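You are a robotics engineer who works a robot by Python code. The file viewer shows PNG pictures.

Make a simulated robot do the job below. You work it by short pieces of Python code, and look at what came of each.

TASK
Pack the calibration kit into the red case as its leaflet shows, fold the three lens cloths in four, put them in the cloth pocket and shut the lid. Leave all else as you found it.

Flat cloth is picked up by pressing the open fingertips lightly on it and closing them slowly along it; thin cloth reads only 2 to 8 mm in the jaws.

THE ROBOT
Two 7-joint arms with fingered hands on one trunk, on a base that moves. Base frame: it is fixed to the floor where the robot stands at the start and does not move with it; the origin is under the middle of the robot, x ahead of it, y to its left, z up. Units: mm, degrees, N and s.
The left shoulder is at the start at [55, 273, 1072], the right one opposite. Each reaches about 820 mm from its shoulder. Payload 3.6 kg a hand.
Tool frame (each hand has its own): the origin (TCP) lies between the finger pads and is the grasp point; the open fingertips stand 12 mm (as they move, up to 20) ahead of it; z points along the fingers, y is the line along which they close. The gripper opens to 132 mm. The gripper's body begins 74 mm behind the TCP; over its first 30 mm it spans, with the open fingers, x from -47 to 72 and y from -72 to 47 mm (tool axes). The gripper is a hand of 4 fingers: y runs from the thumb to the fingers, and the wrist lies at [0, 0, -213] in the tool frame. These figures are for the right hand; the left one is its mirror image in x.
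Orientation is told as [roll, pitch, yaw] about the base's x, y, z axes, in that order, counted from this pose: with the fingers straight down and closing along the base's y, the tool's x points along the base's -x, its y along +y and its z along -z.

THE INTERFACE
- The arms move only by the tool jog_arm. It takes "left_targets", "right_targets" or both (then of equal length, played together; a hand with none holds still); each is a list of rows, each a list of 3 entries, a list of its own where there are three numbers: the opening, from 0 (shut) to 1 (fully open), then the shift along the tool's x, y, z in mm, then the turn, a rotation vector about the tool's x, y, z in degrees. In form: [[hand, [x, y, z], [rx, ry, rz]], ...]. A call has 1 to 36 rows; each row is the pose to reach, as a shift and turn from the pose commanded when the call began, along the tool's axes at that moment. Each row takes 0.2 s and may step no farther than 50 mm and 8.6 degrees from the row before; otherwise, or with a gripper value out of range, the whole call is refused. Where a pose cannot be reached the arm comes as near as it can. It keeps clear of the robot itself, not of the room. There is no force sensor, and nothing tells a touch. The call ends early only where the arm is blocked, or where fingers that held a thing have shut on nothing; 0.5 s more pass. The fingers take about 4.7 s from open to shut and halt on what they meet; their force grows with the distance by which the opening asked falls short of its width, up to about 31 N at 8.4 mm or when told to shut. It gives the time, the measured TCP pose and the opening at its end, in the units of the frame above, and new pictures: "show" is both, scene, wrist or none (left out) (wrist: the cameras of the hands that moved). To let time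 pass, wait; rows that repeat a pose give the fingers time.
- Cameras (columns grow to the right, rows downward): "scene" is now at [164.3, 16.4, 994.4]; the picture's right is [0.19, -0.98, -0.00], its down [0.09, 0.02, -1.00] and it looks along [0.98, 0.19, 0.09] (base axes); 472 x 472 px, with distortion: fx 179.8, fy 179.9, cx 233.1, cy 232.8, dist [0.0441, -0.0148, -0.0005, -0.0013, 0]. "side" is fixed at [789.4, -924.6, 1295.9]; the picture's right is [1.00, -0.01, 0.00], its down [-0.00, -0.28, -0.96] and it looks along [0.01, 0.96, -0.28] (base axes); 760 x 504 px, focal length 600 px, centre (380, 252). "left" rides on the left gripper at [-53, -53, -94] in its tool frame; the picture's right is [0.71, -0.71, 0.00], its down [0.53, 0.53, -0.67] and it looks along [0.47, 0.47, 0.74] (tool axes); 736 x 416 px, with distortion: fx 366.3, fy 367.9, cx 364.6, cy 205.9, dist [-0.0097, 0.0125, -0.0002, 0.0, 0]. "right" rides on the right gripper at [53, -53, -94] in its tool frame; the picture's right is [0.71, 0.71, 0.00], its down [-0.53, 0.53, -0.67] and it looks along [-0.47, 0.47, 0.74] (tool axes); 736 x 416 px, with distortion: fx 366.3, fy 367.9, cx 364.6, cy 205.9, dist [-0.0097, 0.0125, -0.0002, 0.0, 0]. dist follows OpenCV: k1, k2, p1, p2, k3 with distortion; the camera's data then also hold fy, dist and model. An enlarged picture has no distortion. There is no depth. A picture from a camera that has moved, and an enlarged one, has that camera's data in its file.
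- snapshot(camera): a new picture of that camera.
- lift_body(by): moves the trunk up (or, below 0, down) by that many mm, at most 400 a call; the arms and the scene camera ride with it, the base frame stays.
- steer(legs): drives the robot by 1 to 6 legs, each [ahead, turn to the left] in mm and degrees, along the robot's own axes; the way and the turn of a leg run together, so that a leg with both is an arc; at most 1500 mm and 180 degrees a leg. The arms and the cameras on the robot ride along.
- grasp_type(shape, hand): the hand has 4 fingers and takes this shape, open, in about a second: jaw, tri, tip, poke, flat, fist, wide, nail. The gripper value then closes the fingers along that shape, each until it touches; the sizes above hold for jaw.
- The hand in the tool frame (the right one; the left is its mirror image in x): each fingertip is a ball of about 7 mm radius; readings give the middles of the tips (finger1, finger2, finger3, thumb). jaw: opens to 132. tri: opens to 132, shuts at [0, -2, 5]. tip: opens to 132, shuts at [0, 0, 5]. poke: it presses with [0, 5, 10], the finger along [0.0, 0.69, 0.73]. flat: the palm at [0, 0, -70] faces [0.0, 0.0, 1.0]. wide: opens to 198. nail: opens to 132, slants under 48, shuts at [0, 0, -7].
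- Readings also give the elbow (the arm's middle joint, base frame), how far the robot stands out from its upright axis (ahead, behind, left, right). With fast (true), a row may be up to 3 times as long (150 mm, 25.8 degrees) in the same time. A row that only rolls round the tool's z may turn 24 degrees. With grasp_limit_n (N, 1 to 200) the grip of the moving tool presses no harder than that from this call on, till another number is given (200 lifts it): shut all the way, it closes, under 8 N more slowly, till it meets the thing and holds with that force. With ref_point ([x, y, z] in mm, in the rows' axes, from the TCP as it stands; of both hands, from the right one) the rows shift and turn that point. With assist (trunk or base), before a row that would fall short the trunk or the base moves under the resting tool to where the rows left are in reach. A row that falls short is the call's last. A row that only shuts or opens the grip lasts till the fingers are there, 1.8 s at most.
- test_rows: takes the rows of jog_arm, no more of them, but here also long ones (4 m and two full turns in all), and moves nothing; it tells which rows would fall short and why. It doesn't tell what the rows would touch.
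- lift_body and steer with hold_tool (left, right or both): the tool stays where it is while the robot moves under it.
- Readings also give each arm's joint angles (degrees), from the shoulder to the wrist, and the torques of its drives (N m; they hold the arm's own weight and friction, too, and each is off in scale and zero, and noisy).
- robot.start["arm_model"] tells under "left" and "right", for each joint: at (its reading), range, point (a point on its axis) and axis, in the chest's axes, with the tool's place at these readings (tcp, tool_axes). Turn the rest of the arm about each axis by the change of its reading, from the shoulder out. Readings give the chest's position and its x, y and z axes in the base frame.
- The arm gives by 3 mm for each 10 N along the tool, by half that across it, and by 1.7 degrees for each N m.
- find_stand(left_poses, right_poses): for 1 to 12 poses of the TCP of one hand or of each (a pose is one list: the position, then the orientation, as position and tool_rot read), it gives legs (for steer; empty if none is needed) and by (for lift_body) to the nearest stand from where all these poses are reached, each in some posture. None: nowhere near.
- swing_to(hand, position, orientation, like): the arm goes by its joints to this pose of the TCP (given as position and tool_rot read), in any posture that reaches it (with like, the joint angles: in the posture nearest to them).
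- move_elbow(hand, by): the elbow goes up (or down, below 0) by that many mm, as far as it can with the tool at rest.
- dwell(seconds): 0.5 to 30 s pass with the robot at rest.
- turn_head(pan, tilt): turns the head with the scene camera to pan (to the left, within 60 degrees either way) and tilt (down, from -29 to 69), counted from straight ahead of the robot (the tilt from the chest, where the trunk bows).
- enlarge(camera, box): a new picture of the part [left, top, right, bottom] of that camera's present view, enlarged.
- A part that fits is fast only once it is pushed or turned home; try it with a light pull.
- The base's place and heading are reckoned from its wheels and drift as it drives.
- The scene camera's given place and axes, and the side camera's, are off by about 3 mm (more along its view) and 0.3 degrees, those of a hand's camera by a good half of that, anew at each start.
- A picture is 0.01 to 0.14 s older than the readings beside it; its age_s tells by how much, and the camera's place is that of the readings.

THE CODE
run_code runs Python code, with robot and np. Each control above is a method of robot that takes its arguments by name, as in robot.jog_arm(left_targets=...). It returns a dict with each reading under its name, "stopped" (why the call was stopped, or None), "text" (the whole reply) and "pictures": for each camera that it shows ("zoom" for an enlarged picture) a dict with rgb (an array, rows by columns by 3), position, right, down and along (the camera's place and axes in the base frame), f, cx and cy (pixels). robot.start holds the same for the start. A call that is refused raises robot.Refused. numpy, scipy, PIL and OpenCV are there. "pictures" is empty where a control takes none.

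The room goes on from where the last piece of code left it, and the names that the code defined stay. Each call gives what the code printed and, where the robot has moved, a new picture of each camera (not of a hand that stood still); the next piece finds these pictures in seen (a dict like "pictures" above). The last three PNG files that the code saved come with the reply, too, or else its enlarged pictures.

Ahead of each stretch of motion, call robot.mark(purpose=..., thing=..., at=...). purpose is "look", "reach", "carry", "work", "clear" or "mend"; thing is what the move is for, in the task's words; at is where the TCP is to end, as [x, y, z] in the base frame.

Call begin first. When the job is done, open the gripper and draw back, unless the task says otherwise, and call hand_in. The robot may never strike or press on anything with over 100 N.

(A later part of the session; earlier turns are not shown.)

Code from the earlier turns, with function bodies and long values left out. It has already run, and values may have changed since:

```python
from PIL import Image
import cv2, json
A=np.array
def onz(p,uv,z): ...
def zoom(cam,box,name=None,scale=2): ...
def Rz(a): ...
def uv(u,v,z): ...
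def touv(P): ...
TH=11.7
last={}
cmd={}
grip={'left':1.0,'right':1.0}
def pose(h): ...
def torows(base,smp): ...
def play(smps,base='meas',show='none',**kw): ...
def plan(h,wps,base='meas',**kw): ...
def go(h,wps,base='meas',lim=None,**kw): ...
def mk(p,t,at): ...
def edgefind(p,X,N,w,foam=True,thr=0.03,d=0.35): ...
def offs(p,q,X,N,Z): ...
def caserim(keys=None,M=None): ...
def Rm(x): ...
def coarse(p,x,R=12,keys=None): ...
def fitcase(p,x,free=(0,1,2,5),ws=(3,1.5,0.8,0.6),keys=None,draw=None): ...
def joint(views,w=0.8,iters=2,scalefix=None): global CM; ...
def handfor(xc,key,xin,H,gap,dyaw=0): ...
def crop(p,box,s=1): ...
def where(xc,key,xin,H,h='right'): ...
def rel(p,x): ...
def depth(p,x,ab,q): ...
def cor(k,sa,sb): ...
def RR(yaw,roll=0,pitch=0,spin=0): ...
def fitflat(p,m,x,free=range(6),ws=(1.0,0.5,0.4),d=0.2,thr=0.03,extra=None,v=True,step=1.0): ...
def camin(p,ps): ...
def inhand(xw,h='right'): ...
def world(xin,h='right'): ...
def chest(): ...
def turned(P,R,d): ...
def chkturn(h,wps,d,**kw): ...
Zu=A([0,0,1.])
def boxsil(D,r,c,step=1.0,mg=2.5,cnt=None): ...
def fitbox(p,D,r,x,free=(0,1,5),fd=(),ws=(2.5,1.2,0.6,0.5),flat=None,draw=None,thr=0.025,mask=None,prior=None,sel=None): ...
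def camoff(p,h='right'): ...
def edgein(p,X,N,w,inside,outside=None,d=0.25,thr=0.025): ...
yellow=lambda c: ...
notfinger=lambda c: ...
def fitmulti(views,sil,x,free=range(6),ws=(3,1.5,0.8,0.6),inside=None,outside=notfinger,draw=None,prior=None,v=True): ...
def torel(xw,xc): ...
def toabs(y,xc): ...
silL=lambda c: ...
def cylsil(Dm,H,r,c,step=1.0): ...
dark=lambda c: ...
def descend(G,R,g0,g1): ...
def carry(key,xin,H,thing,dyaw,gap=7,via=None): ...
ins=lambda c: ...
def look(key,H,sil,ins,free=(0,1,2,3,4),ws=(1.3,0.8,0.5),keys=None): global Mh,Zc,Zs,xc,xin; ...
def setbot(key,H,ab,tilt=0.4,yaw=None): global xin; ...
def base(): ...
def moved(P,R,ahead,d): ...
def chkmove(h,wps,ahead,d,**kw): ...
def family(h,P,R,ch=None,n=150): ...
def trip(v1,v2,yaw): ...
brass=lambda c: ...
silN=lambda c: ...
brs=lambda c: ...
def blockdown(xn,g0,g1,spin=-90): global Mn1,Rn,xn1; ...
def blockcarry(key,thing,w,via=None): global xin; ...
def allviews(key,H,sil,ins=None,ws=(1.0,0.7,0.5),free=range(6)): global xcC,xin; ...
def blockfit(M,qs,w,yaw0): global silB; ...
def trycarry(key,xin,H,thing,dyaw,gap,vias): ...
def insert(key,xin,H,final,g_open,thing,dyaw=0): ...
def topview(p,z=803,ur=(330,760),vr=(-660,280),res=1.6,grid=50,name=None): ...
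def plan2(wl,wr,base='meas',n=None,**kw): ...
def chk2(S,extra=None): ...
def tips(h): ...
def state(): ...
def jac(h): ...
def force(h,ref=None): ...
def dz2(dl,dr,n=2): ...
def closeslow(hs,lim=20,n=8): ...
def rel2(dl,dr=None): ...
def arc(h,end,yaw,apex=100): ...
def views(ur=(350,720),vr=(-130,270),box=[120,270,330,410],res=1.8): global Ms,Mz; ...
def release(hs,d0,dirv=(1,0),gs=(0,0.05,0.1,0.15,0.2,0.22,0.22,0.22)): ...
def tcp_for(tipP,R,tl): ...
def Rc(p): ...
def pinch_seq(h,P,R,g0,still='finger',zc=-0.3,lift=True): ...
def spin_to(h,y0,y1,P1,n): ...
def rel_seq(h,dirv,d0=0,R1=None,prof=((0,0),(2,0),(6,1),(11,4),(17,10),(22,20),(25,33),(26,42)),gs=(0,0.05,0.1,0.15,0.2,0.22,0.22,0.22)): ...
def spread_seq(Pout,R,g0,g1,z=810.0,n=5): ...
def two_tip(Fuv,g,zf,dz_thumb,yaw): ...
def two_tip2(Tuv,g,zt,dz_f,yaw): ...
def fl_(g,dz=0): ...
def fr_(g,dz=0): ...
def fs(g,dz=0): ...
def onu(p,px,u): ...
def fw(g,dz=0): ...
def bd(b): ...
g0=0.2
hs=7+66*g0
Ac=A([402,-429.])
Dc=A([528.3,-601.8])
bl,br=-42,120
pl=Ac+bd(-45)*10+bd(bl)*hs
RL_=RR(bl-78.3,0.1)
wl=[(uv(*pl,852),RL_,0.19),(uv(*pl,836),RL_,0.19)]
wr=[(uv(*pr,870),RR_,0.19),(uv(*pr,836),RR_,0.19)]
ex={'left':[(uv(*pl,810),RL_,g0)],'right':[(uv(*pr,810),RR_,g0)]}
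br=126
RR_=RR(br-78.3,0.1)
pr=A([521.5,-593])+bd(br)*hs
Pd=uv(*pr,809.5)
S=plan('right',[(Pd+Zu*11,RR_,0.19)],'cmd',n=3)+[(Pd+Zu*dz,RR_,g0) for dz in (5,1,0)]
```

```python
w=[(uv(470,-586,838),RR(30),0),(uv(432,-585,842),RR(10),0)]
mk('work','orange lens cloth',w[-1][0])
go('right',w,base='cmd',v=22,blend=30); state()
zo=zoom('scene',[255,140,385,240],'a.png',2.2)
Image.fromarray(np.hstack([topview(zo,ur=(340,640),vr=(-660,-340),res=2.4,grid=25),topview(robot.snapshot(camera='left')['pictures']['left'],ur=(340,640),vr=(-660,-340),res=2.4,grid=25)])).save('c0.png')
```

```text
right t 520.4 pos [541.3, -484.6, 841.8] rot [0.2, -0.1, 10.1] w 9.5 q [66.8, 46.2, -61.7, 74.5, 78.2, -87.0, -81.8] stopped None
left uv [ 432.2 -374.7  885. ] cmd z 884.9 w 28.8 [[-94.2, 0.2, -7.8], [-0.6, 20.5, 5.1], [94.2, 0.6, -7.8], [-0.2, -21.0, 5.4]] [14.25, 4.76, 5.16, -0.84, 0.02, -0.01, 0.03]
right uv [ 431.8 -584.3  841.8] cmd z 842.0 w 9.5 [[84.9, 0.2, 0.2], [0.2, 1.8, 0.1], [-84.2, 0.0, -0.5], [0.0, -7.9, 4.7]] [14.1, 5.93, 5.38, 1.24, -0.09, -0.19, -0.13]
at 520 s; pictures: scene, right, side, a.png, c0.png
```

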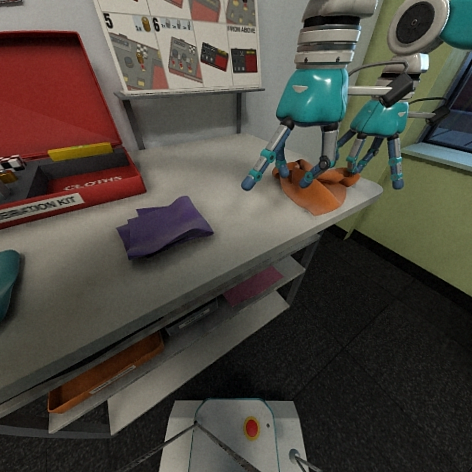

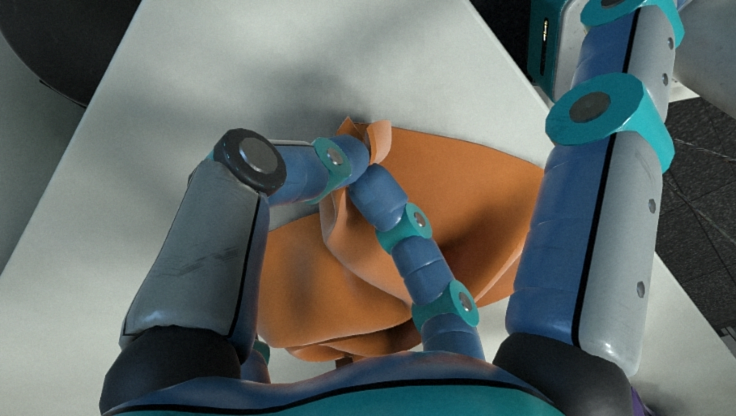

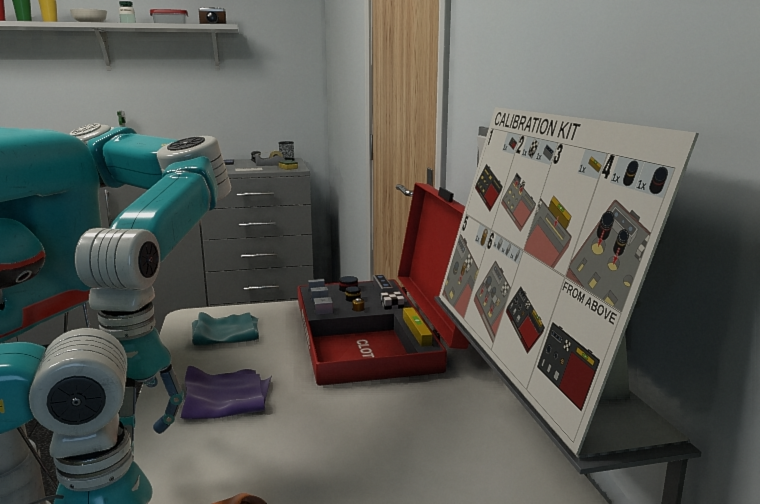

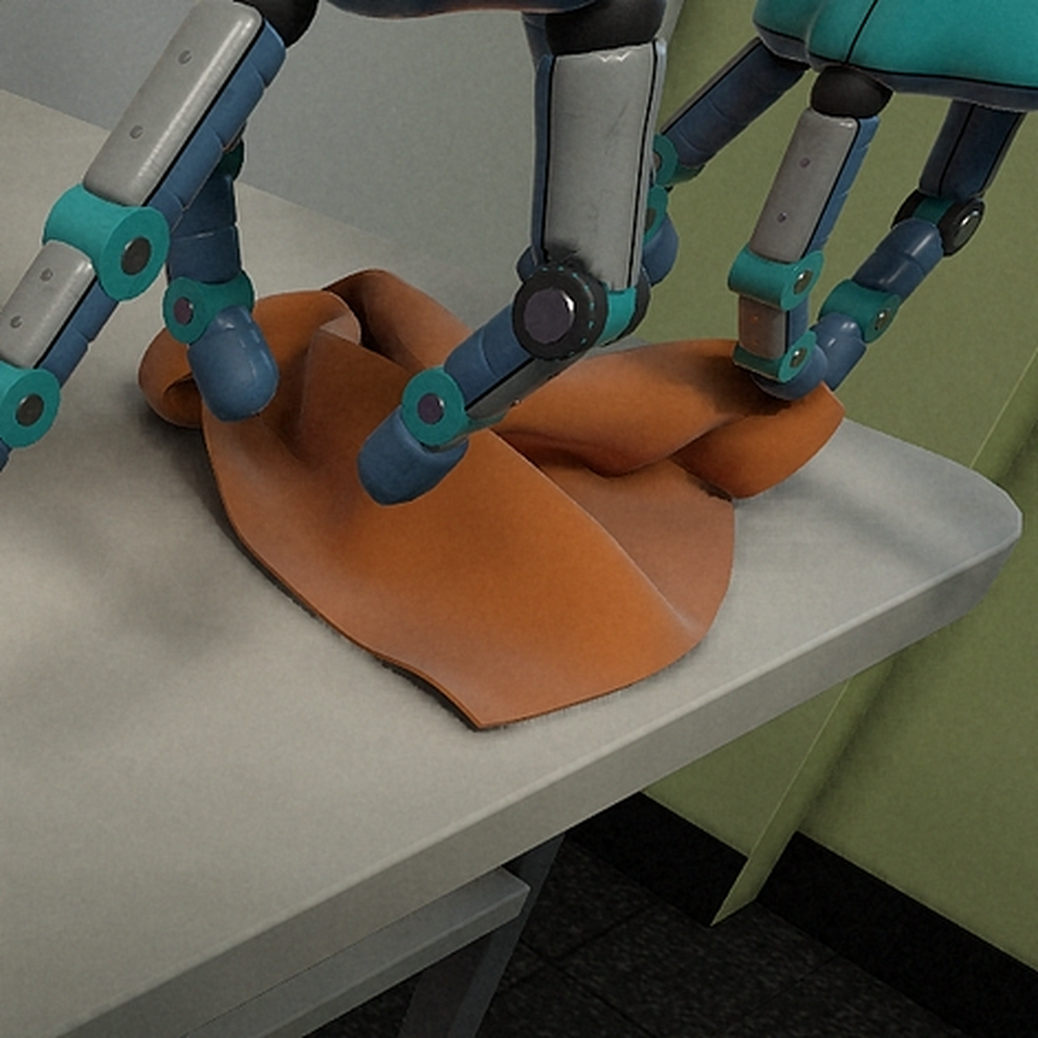

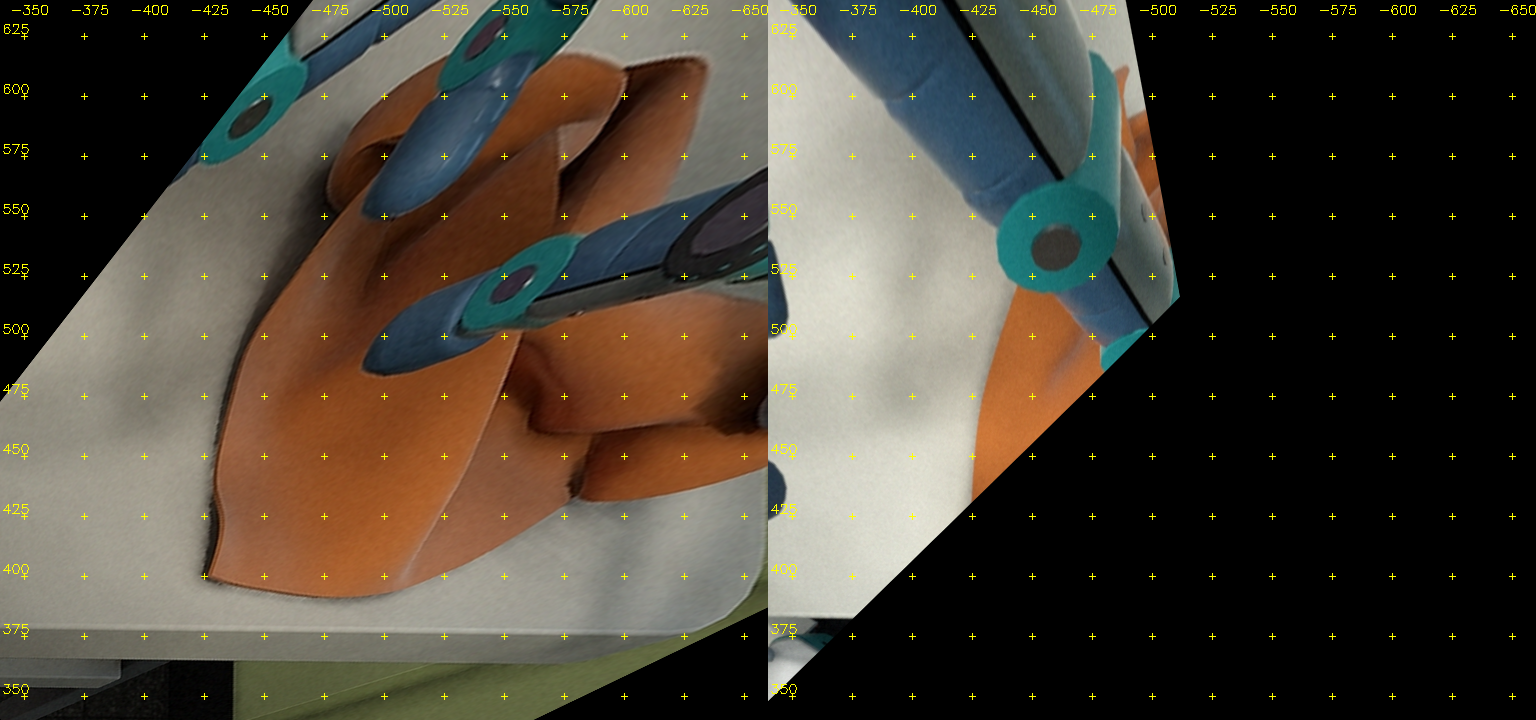

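```python
Ac=A([403,-422.5])
for bl in (-45,-30):
  pl=Ac+bd(-50)*10+bd(bl)*hs; RL_=RR(bl-78.3,0.1)
  for wr_ in ((432,-585,842),(432,-600,845),(432,-615,850)):
    wl=[(uv(*pl,852),RL_,0.19),(uv(*pl,810),RL_,0.19)]
    S=plan2(wl,[(uv(*wr_),RR(10),0)],base='cmd',v=30,blend=24); print(bl,wr_,end=' '); chk2(S)
```

```text
-45 (432, -585, 842) ["left hand would fall short: row 4, 5, 6, 7, 8, 9, 10 (row 4: the arm would meet the robot's body; short by 11.0 mm and 6.0 degrees; no clear posture reaches the last pose from here; it does with the base 200.0 mm ahead and 0.0 to the left and the trunk moved b"]
-45 (432, -600, 845) ["left hand would fall short: row 4, 5, 6, 7, 8, 9, 10 (row 4: the arm would meet the robot's body; short by 11.0 mm and 6.0 degrees; no clear posture reaches the last pose from here; it does with the base 200.0 mm ahead and 0.0 to the left and the trunk moved b"]
-45 (432, -615, 850) ["left hand would fall short: row 4, 5, 6, 7, 8, 9, 10 (row 4: the arm would meet the robot's body; short by 11.0 mm and 6.0 degrees; no clear posture reaches the last pose from here; it does with the base 200.0 mm ahead and 0.0 to the left and the trunk moved b"]
-30 (432, -585, 842) ["left hand would fall short: row 3, 4, 5, 6, 7, 8 (row 3: the arm would meet the robot's body; short by 8.0 mm and 3.0 degrees; no clear posture reaches the last pose from here; it does with the tool turned by [-27.0, -14.0, 0.0] degrees about the base axes; wi"]
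-30 (432, -600, 845) ["left hand would fall short: row 3, 4, 5, 6, 7, 8 (row 3: the arm would meet the robot's body; short by 8.0 mm and 3.0 degrees; no clear posture reaches the last pose from here; it does with the tool turned by [-27.0, -14.0, 0.0] degrees about the base axes; wi"]
-30 (432, -615, 850) ["left hand would fall short: row 3, 4, 5, 6, 7, 8 (row 3: the arm would meet the robot's body; short by 8.0 mm and 3.0 degrees; no clear posture reaches the last pose from here; it does with the tool turned by [-27.0, -14.0, 0.0] degrees about the base axes; wi"]
at 520 s; pictures: scene, side
```

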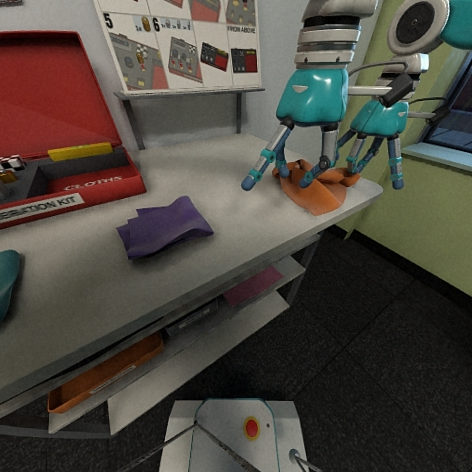

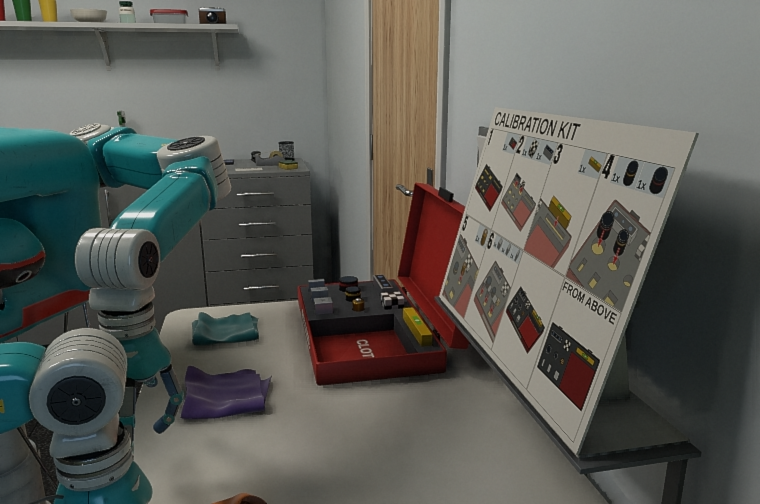

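```python
def tst(h,wps,base='cmd'):
    s=plan(h,wps,base,v=25,blend=0); s=s[-1::-int(np.ceil(len(s)/36))][::-1]
    t=robot.test_rows(**{h+'_targets':torows(pose(h),s)})['text'].split('\n')[0]
    return len(s),t
print(tst('left',[(uv(424,-443,852),RR(-120),0.19),(uv(424,-443,810),RR(-120),0.19)]))
for u_,v_,yw in ((424,-443,-78),(424,-420,-120),(424,-400,-120),(424,-380,-120),(424,-350,-120),(424,-400,-78),(450,-420,-120),(450,-400,-120),(470,-400,-120),(470,-420,-100)):
    n_,t=tst('left',[(uv(u_,v_,860),RR(yw),0.19),(uv(u_,v_,810),RR(yw),0.19)]); print(u_,v_,yw,n_,t[:130])
print(touv(A(last['left_elbow'])),touv(A(last['right_elbow'])),touv(A(seen['scene']['position'])))
```

```text
(10, "left hand would fall short: row 4, 5, 6, 7, 8, 9, 10 (row 4: the arm would meet the robot's body; short by 12.0 mm and 6.0 degrees; no clear posture reaches the last pose from here; it does with the base 200.0 mm ahead and 0.0 to the left and the trunk moved by -300.0; it does with the tool turned by [-29.0, -8.0, 0.0] degrees about the base axes; with assist the robot looks for a place from which the rows are in reach)")
424 -443 -78 7 left hand would fall short: row 3, 4, 5, 6, 7 (row 3: the arm would meet the robot's body; short by 24.0 mm and 0.0 degrees; no cl
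424 -420 -120 10 left hand would fall short: row 5, 6, 7, 8, 9, 10 (row 5: the arm would meet the robot's body; short by 9.0 mm and 7.0 degrees; th
424 -400 -120 10 left hand would fall short: row 7, 8, 9, 10 (row 7: the arm would meet the robot's body; short by 6.0 mm and 5.0 degrees; the last
424 -380 -120 10 every row is in reach
424 -350 -120 10 every row is in reach
424 -400 -78 6 left hand would fall short: row 3, 4, 5, 6 (row 3: the arm would meet the robot's body; short by 9.0 mm and 0.0 degrees; the last 
450 -420 -120 10 left hand would fall short: row 5, 6, 7, 8, 9, 10 (row 5: the arm would meet the robot's body; short by 7.0 mm and 5.0 degrees; th
450 -400 -120 10 left hand would fall short: row 8, 9, 10 (row 8: the arm would meet the robot's body; short by 11.0 mm and 0.0 degrees; the last p
470 -400 -120 10 left hand would fall short: row 8, 9, 10 (row 8: the arm would meet the robot's body; short by 8.0 mm and 0.0 degrees; the last po
470 -420 -100 7 left hand would fall short: row 3, 4, 5, 6, 7 (row 3: the arm would meet the robot's body; short by 8.0 mm and 3.0 degrees; the la
[ 497.46  -98.01 1154.9 ] [ 142.49 -589.14 1077.  ] [ 249.56 -144.61 1012.1 ]
at 520 s; pictures: scene, side
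```

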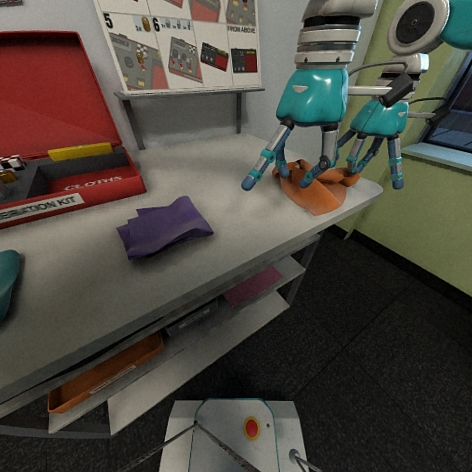

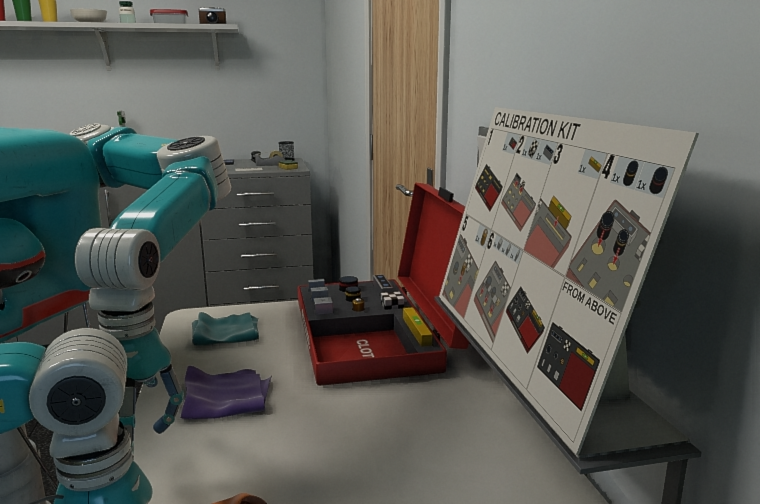

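```python
T0=Ac+A([8,-9.])
for b_,dzf in ((-70,12),(-70,15),(-80,12),(-60,15),(-45,15)):
    f0=lambda dz: two_tip2(T0,0.2,806+dz,dzf,b_-78.3)
    n_,t=tst('left',[f0(35),f0(0),two_tip2((420,-362),0.2,806,4,-55-78.3)]); print(b_,dzf,n_,t[:140])
```

```text
-70 12 16 left hand would fall short: row 12 (row 12: the arm would meet the robot's body; short by 20.0 mm and 0.0 degrees; another posture of the ar
-70 15 16 every row is in reach
-80 12 18 every row is in reach
-60 15 15 every row is in reach
-45 15 13 left hand would fall short: row 7, 8, 9 (row 7: the arm would meet the robot's body; short by 11.0 mm and 7.0 degrees; another posture of th
at 520 s; pictures: scene, side
```

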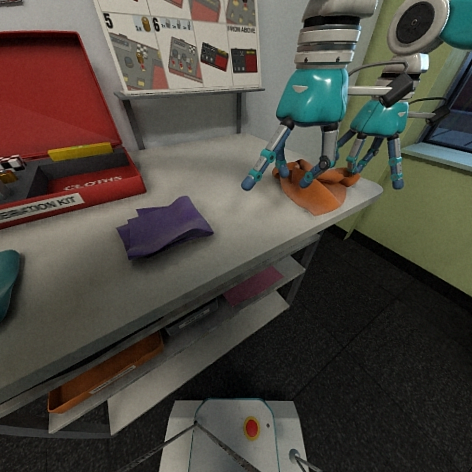

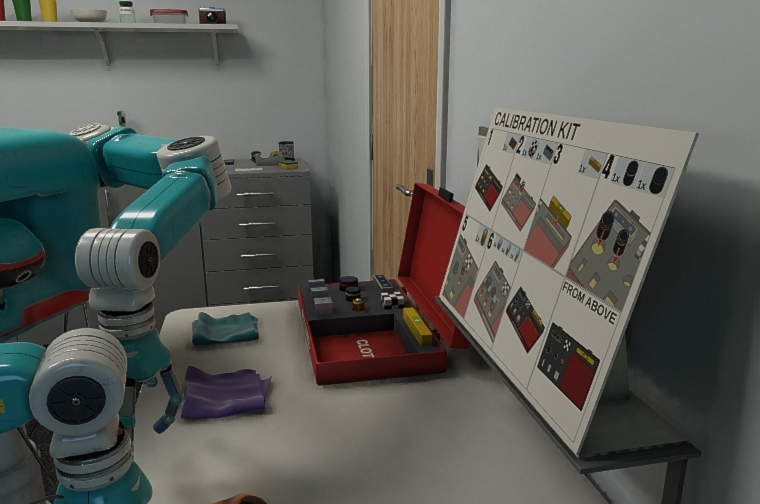

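```python
b_=-70
f0=lambda dz: two_tip2(T0,0.2,806+dz,15,b_-78.3)
S=plan('left',[f0(38),f0(12)],'cmd',v=30,blend=24)+[f0(5),f0(1),f0(0)]
mk('reach','orange lens cloth',S[-1][0])
play({'left':S},'cmd'); state(); print([touv(t).round(1) for t in tips('left')])
zo=zoom('scene',[255,150,385,250],'a.png',1.8)
im=topview(robot.snapshot(camera='left')['pictures']['left'],z=803,ur=(370,480),vr=(-490,-380),res=6,grid=10)
for t in tips('left'):
    t=touv(t); cv2.circle(im,(int((-380-t[1])*6),int((480-t[0])*6)),40,(0,255,0),1)
Image.fromarray(im).save('c0.png')
```

```text
left t 524.1 pos [498.5, -353.5, 819.1] rot [21.6, 0.0, -148.3] w 28.0 q [93.5, -2.3, -94.5, 61.8, -101.9, 54.8, -127.4] stopped None
left uv [ 416.5 -447.2  819.1] cmd z 818.1 w 28.0 [[-94.2, 0.2, -7.8], [-0.6, 20.5, 5.1], [94.2, 0.6, -7.8], [-0.2, -18.6, 5.3]] [12.85, 3.52, 4.39, -0.97, -0.07, -0.09, 0.02]
right uv [ 431.6 -584.6  841.4] cmd z 842.0 w 9.2 [[84.9, 0.2, 0.2], [0.2, 1.8, 0.1], [-84.2, 0.0, -0.5], [0.0, -7.9, 4.7]] [14.42, 6.06, 5.4, 1.41, -0.08, -0.16, -0.06]
[array([ 327. , -476.9,  826.4]), array([ 423.1, -467.1,  821.9]), array([ 504.2, -412.9,  826.6]), array([ 411. , -432.9,  807.3])]
at 524 s; pictures: scene, left, side, a.png, c0.png
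```

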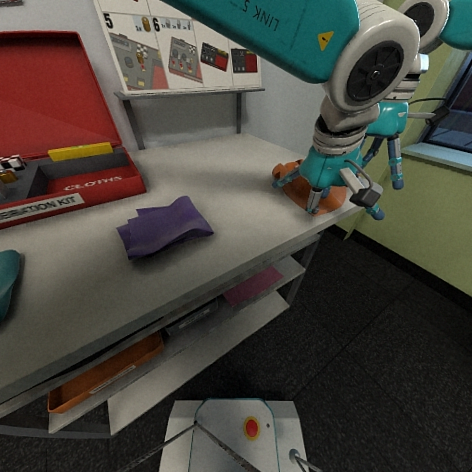

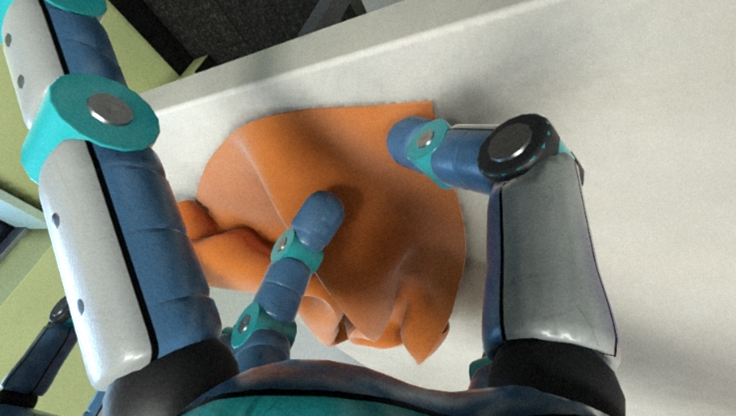

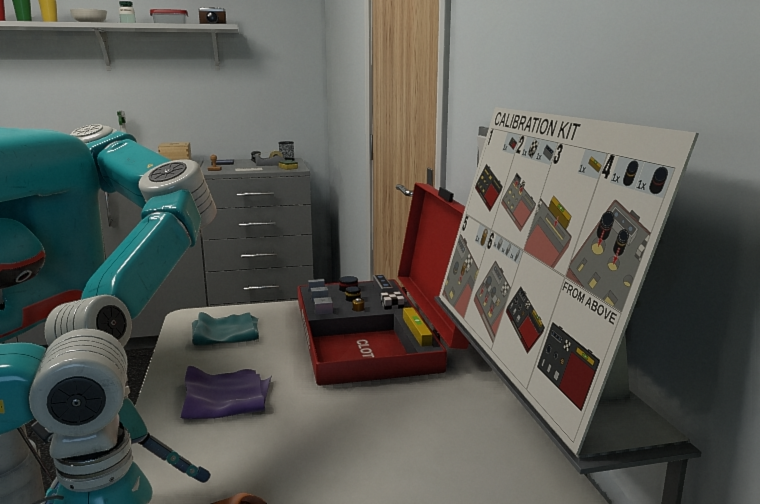

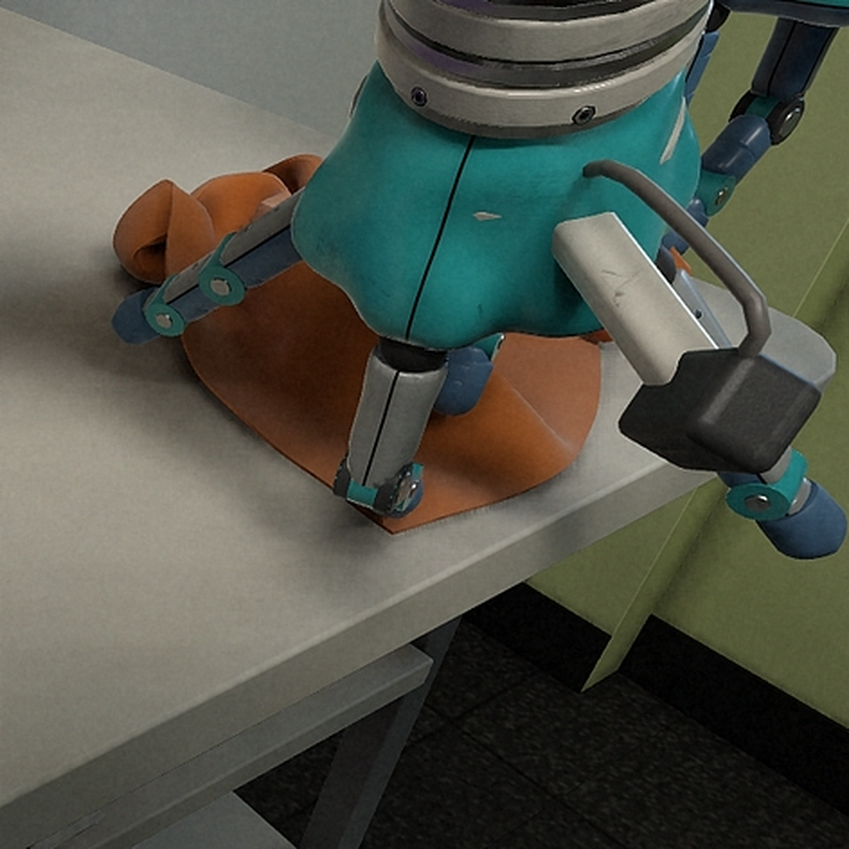

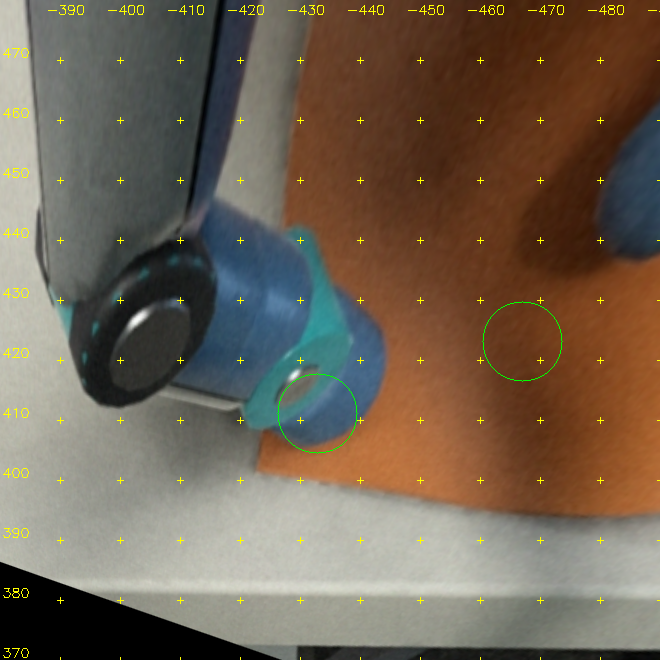

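```python
SL=[];SR=[]
Pr0=cmd['right'][0]
for t in (0.04,0.14,0.28,0.43,0.58,0.72,0.85,0.95,1.0):
    T=T0+(A([423,-356])-T0)*t; s=max(0,(t-0.2)/0.8)
    SL.append(two_tip2(T,0.2,805.7,15-11*s,(-70+12*s)-78.3))
    SR.append((Pr0+Rz(TH)@A([8,30,0.])*t,cmd['right'][1],0))
S={'left':SL,'right':SR}
if chk2(S):
    mk('work','orange lens cloth',SL[-1][0])
    play(S,'cmd'); state(); print([touv(t).round(1) for t in tips('left')])
    zo=zoom('scene',[235,140,385,250],'a.png',1.8)
    im=topview(robot.snapshot(camera='left')['pictures']['left'],z=803,ur=(380,490),vr=(-430,-320),res=6,grid=10)
    for t in tips('left'):
        t=touv(t); cv2.circle(im,(int((-320-t[1])*6),int((490-t[0])*6)),40,(0,255,0),1)
    Image.fromarray(im).save('c0.png')
```

```text
['every row is in reach']
left t 526.1 pos [500.0, -277.6, 815.7] rot [5.9, 0.1, -136.5] w 28.0 q [92.6, 4.5, -93.1, 67.9, -90.7, 67.0, -122.8] stopped None
right t 526.1 pos [543.2, -454.3, 841.8] rot [0.2, 0.0, 10.1] w 9.2 q [67.2, 44.1, -62.0, 77.3, 77.3, -87.8, -77.2] stopped None
left uv [ 433.3 -373.2  815.7] cmd z 812.7 w 28.0 [[-95.2, -0.1, -8.1], [-0.6, 20.5, 5.1], [95.5, 0.8, -7.2], [0.0, -20.6, 4.4]] [11.23, 3.87, 3.55, 0.17, 0.19, 0.13, 0.07]
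right uv [ 439.8 -555.   841.8] cmd z 842.0 w 9.2 [[84.9, 0.2, 0.2], [0.2, 1.8, 0.1], [-84.2, 0.0, -0.5], [0.0, -7.9, 4.7]] [14.77, 5.29, 5.47, 1.67, -0.12, -0.22, -0.01]
[array([ 351.9, -422.6,  823.6]), array([ 443.8, -391.3,  812.7]), array([ 514.5, -323. ,  823.1]), array([ 422.8, -356.2,  809.2])]
at 526 s; pictures: scene, right, left, side, a.png, c0.png
```

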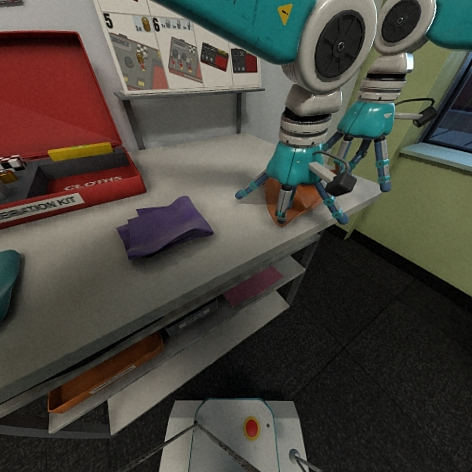

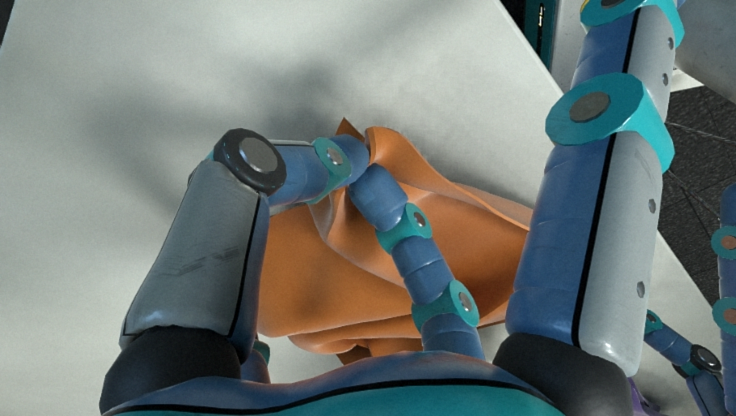

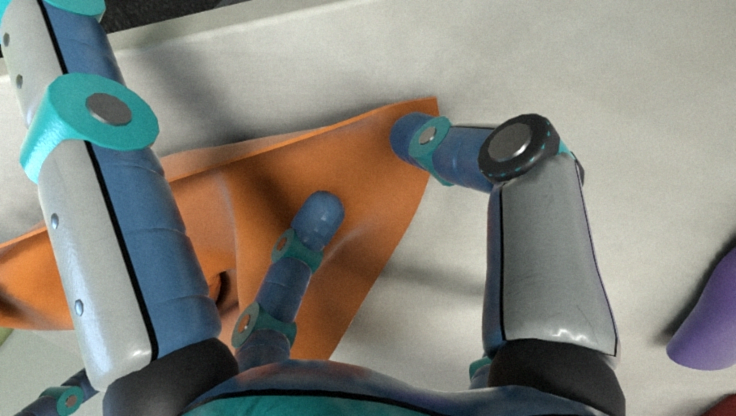

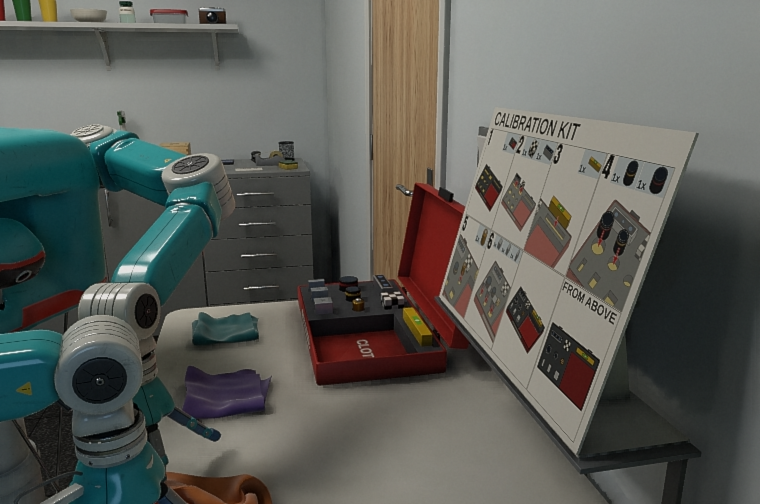

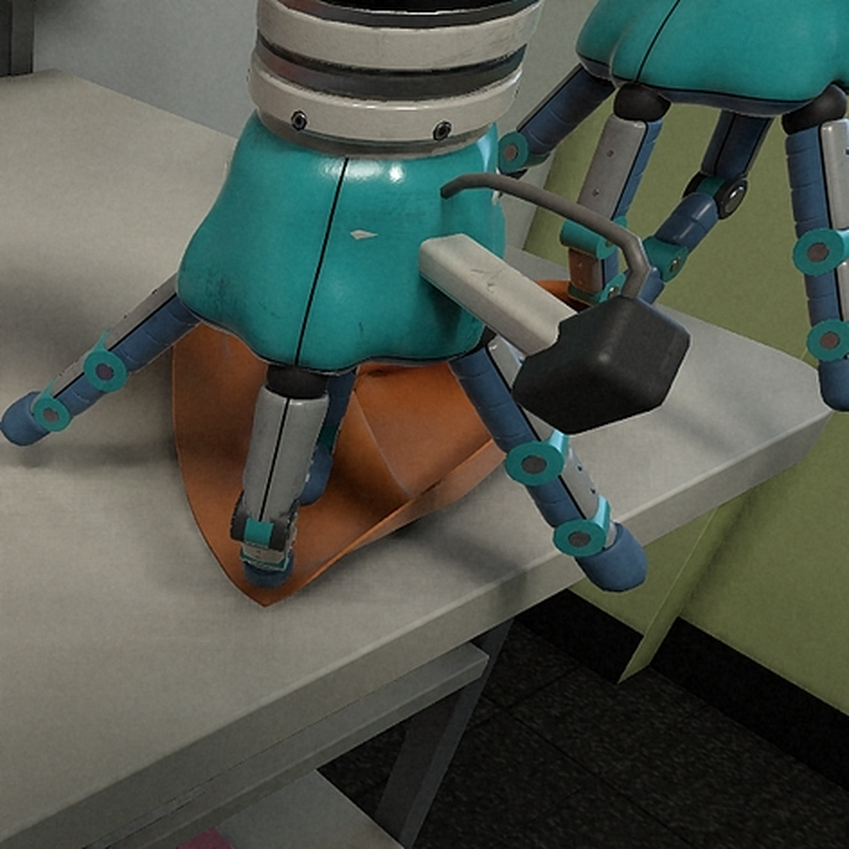

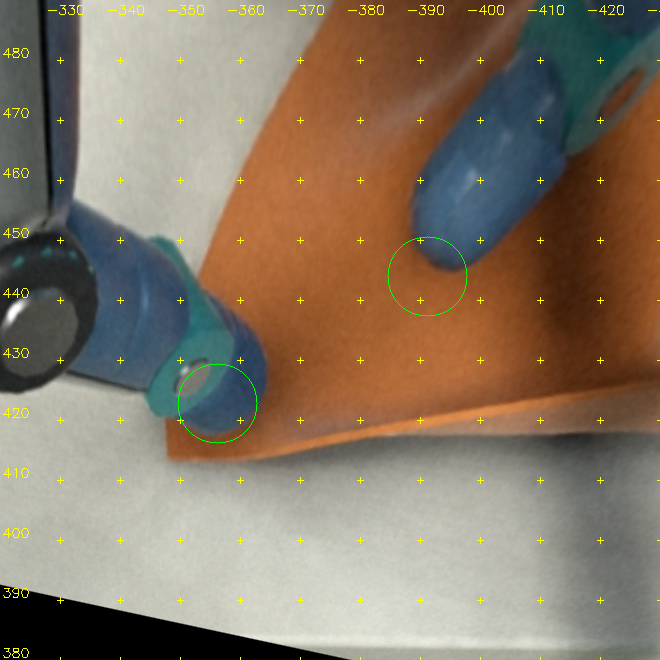

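```python
bl=-53; RL_=RR(bl-78.3,0.1); pl=A([423,-356])+bd(bl)*hs; Pa=uv(*pl,811.0)
Pr1=cmd['right'][0]+Rz(TH)@A([2,8,-6.]); Rr1=cmd['right'][1]
S={'left':plan('left',[(Pa,RL_,0.2)],'cmd',n=3),'right':plan('right',[(Pr1,Rr1,0)],'cmd',n=3)}
mk('reach','orange lens cloth',Pa)
play(S,'cmd')
closeslow(['left'])
mk('work','orange lens cloth',Pa+Zu*28)
play({'left':[(Pa+Zu*dz,RL_,0) for dz in (4,14,24,28)]},'cmd'); state()
zo=zoom('scene',[235,140,385,250],'a.png',1.8)
```

```text
left t 527.2 pos [501.3, -276.2, 813.8] rot [-0.1, 0.0, -131.3] w 27.4 q [91.5, 1.5, -91.4, 59.3, -85.1, 72.1, -125.4] stopped None
right t 527.2 pos [543.2, -445.8, 835.6] rot [0.2, -0.1, 10.1] w 9.2 q [66.8, 43.3, -62.4, 77.7, 76.7, -87.4, -76.1] stopped None
STOPPED stopped in row 9 (left hand): the held thing left the tool; the commanded pose is now the measured one
left t 532.0 pos [501.9, -276.9, 816.7] rot [0.0, 0.0, -131.3] w 0.0 q [91.8, 1.7, -91.2, 59.5, -85.1, 72.2, -125.3] stopped stopped in row 9 (left hand): the held thing left the tool; the commanded pose is now the measured one
left uv [ 435.3 -372.9  816.7] cmd z 816.7 w 0.0 [[-80.8, -0.1, 3.0], [-0.2, -2.5, 6.4], [77.5, 0.8, 3.1], [0.4, -8.3, 8.1]] [12.84, 3.16, 4.09, -0.41, 0.05, -0.03, 0.02]
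right uv [ 441.7 -546.8  835.8] cmd z 835.8 w 9.2 [[84.9, 0.2, 0.2], [0.2, 1.8, 0.1], [-84.2, 0.0, -0.5], [0.0, -7.9, 4.7]] [14.69, 6.32, 5.44, 1.91, -0.1, -0.18, -0.03]
left t 533.4 pos [501.7, -275.9, 838.2] rot [0.1, 0.0, -131.3] w 0.0 q [93.8, 3.3, -89.9, 61.8, -84.1, 73.8, -124.4] stopped None
left uv [ 435.3 -371.9  838.2] cmd z 839.0 w 0.0 [[-84.9, 0.4, -1.2], [0.1, 3.6, 7.6], [85.5, -0.3, -1.3], [-0.4, -6.5, 6.6]] [14.5, 3.99, 5.32, -0.92, 0.1, 0.03, -0.02]
right uv [ 441.7 -546.9  835.8] cmd z 835.8 w 9.2 [[84.9, 0.2, 0.2], [0.2, 1.8, 0.1], [-84.2, 0.0, -0.5], [0.0, -7.9, 4.7]] [13.98, 5.87, 5.33, 1.37, -0.07, -0.2, -0.04]
at 533 s; pictures: scene, right, left, side, a.png
```

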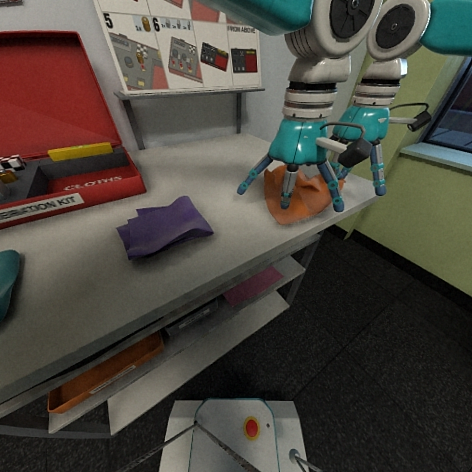

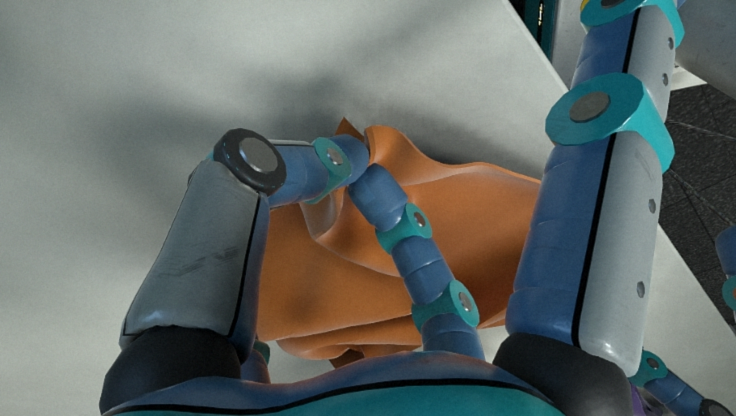

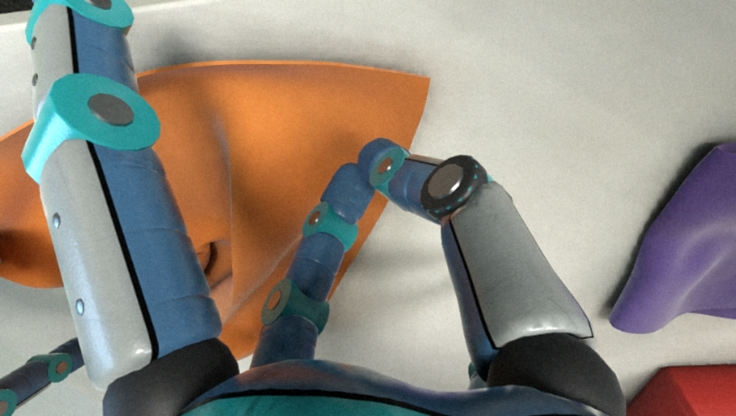

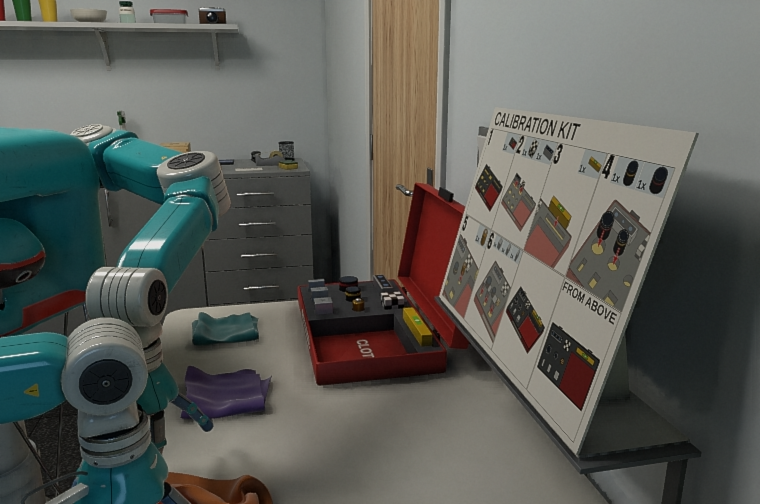

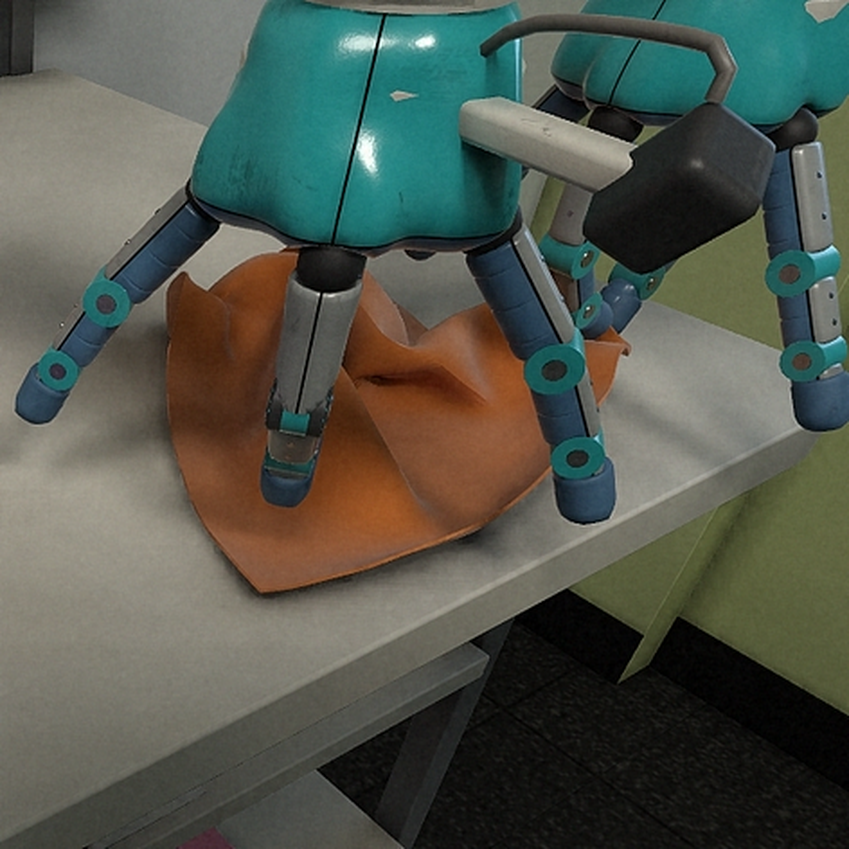

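```python
p=seen['left']
print(touv(onz(p,(430,78),804)))
im=topview(p,z=803,ur=(380,510),vr=(-450,-320),res=6,grid=10)
Image.fromarray(im).save('c0.png')
```

```text
[ 417.76 -346.59  804.  ]
at 533 s; pictures: c0.png
```

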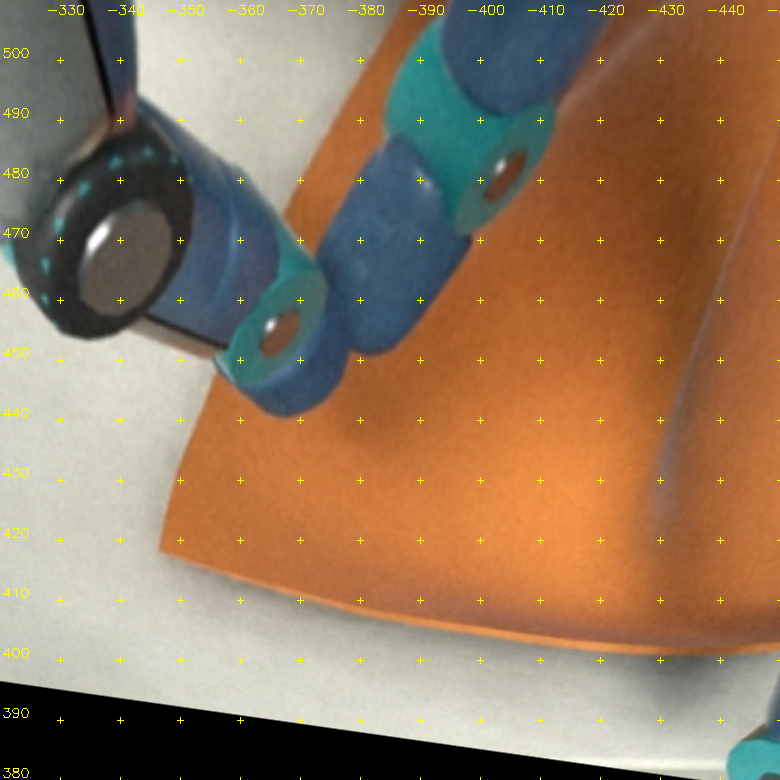

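```python
bl=-30; g1=0.25; RL_=RR(bl-78.3,-0.1); pl=A([421,-358.5])+bd(bl)*(7+66*g1); Pa=uv(*pl,809.6)
S=plan('left',[(Pa+Zu*22,RL_,g1)],'cmd',n=7)+[(Pa+Zu*dz,RL_,g1) for dz in (13,6,2,0)]
mk('mend','orange lens cloth',Pa)
play({'left':S},'cmd'); state()
S=[(Pa,RL_,float(g)) for g in np.arange(g1-0.025,0.099,-0.025)]+[(Pa,RL_,0.1)]
play({'left':S},'cmd',grasp_limit_n=20); state()
```

```text
left t 535.9 pos [507.4, -273.5, 813.1] rot [-0.3, 0.0, -108.3] w 33.3 q [91.4, 2.0, -91.8, 58.7, -84.5, 71.9, -103.5] stopped None
left uv [ 441.4 -370.7  813.1] cmd z 809.6 w 33.3 [[-95.0, -0.2, -10.2], [0.6, 22.0, 5.8], [92.0, -0.6, -5.5], [0.3, -22.6, 5.6]] [10.33, 2.72, 2.83, -1.13, -0.01, -0.18, -0.02]
right uv [ 441.2 -546.4  836.3] cmd z 835.8 w 9.2 [[84.9, 0.2, 0.2], [0.2, 1.8, 0.1], [-84.2, 0.0, -0.5], [0.0, -7.9, 4.7]] [13.91, 5.0, 5.01, 1.61, -0.09, -0.1, -0.06]
STOPPED stopped in row 1 (left hand): the held thing left the tool; the commanded pose is now the measured one
left t 537.6 pos [509.0, -274.1, 814.3] rot [0.0, -0.1, -108.2] w 33.3 q [91.6, 2.1, -91.7, 58.9, -84.6, 71.8, -103.4] stopped stopped in row 1 (left hand): the held thing left the tool; the commanded pose is now the measured one
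left uv [ 442.8 -371.6  814.3] cmd z 814.3 w 33.3 [[-95.2, -0.3, -8.7], [-0.1, 24.3, 6.3], [93.4, -0.6, -7.2], [0.1, -27.0, 5.8]] [12.15, 2.52, 3.69, -0.08, 0.13, 0.01, 0.04]
right uv [ 441.4 -546.7  835.8] cmd z 835.8 w 9.2 [[84.9, 0.2, 0.2], [0.2, 1.8, 0.1], [-84.2, 0.0, -0.5], [0.0, -7.9, 4.7]] [14.5, 5.95, 5.27, 1.43, -0.09, -0.12, -0.04]
at 538 s; pictures: scene, left, side
```

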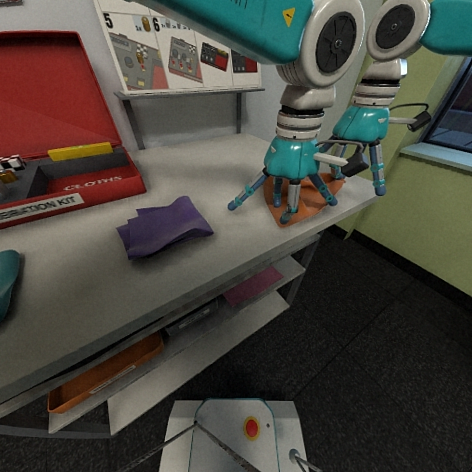

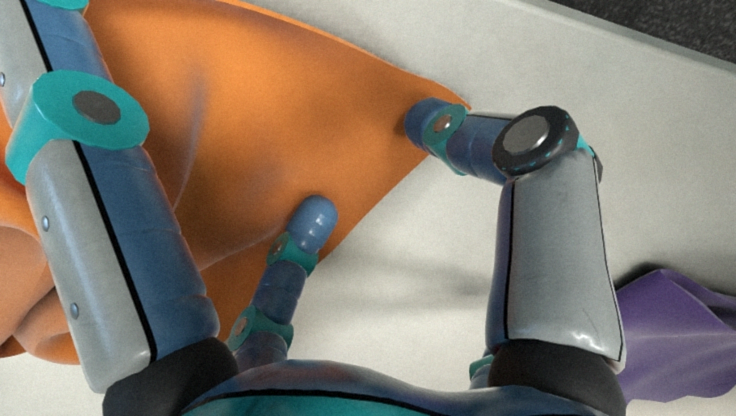

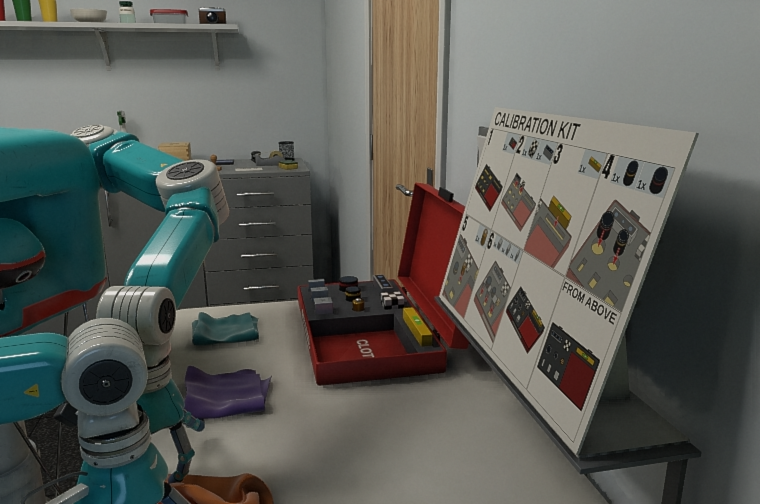

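```python
print(grip)
S=[(Pa+Zu*2,RL_,0.27),(Pa+Zu*0.5,RL_,0.27)]+[(Pa+Zu*0.5,RL_,float(g)) for g in np.arange(0.24,0.099,-0.028)]+[(Pa+Zu*0.5,RL_,0.1)]
play({'left':S},'cmd',grasp_limit_n=20); state()
```

```text
{'left': 0.1, 'right': 0.0}
left t 540.8 pos [506.1, -273.6, 810.1] rot [0.0, 0.0, -108.3] w 12.9 q [91.3, 1.9, -92.1, 59.2, -84.9, 71.4, -102.9] stopped None
left uv [ 440.1 -370.5  810.1] cmd z 810.1 w 12.9 [[-76.2, -0.2, 3.1], [1.3, 7.8, 2.1], [82.6, 0.5, 0.9], [-0.3, -5.7, 2.0]] [13.04, 4.21, 3.5, -0.55, -0.08, -0.05, 0.02]
right uv [ 441.3 -546.6  836. ] cmd z 835.8 w 9.2 [[84.9, 0.2, 0.2], [0.2, 1.8, 0.1], [-84.2, 0.0, -0.5], [0.0, -7.9, 4.7]] [14.02, 5.75, 5.31, 1.64, -0.05, -0.18, -0.05]
at 541 s; pictures: scene, left, side
```

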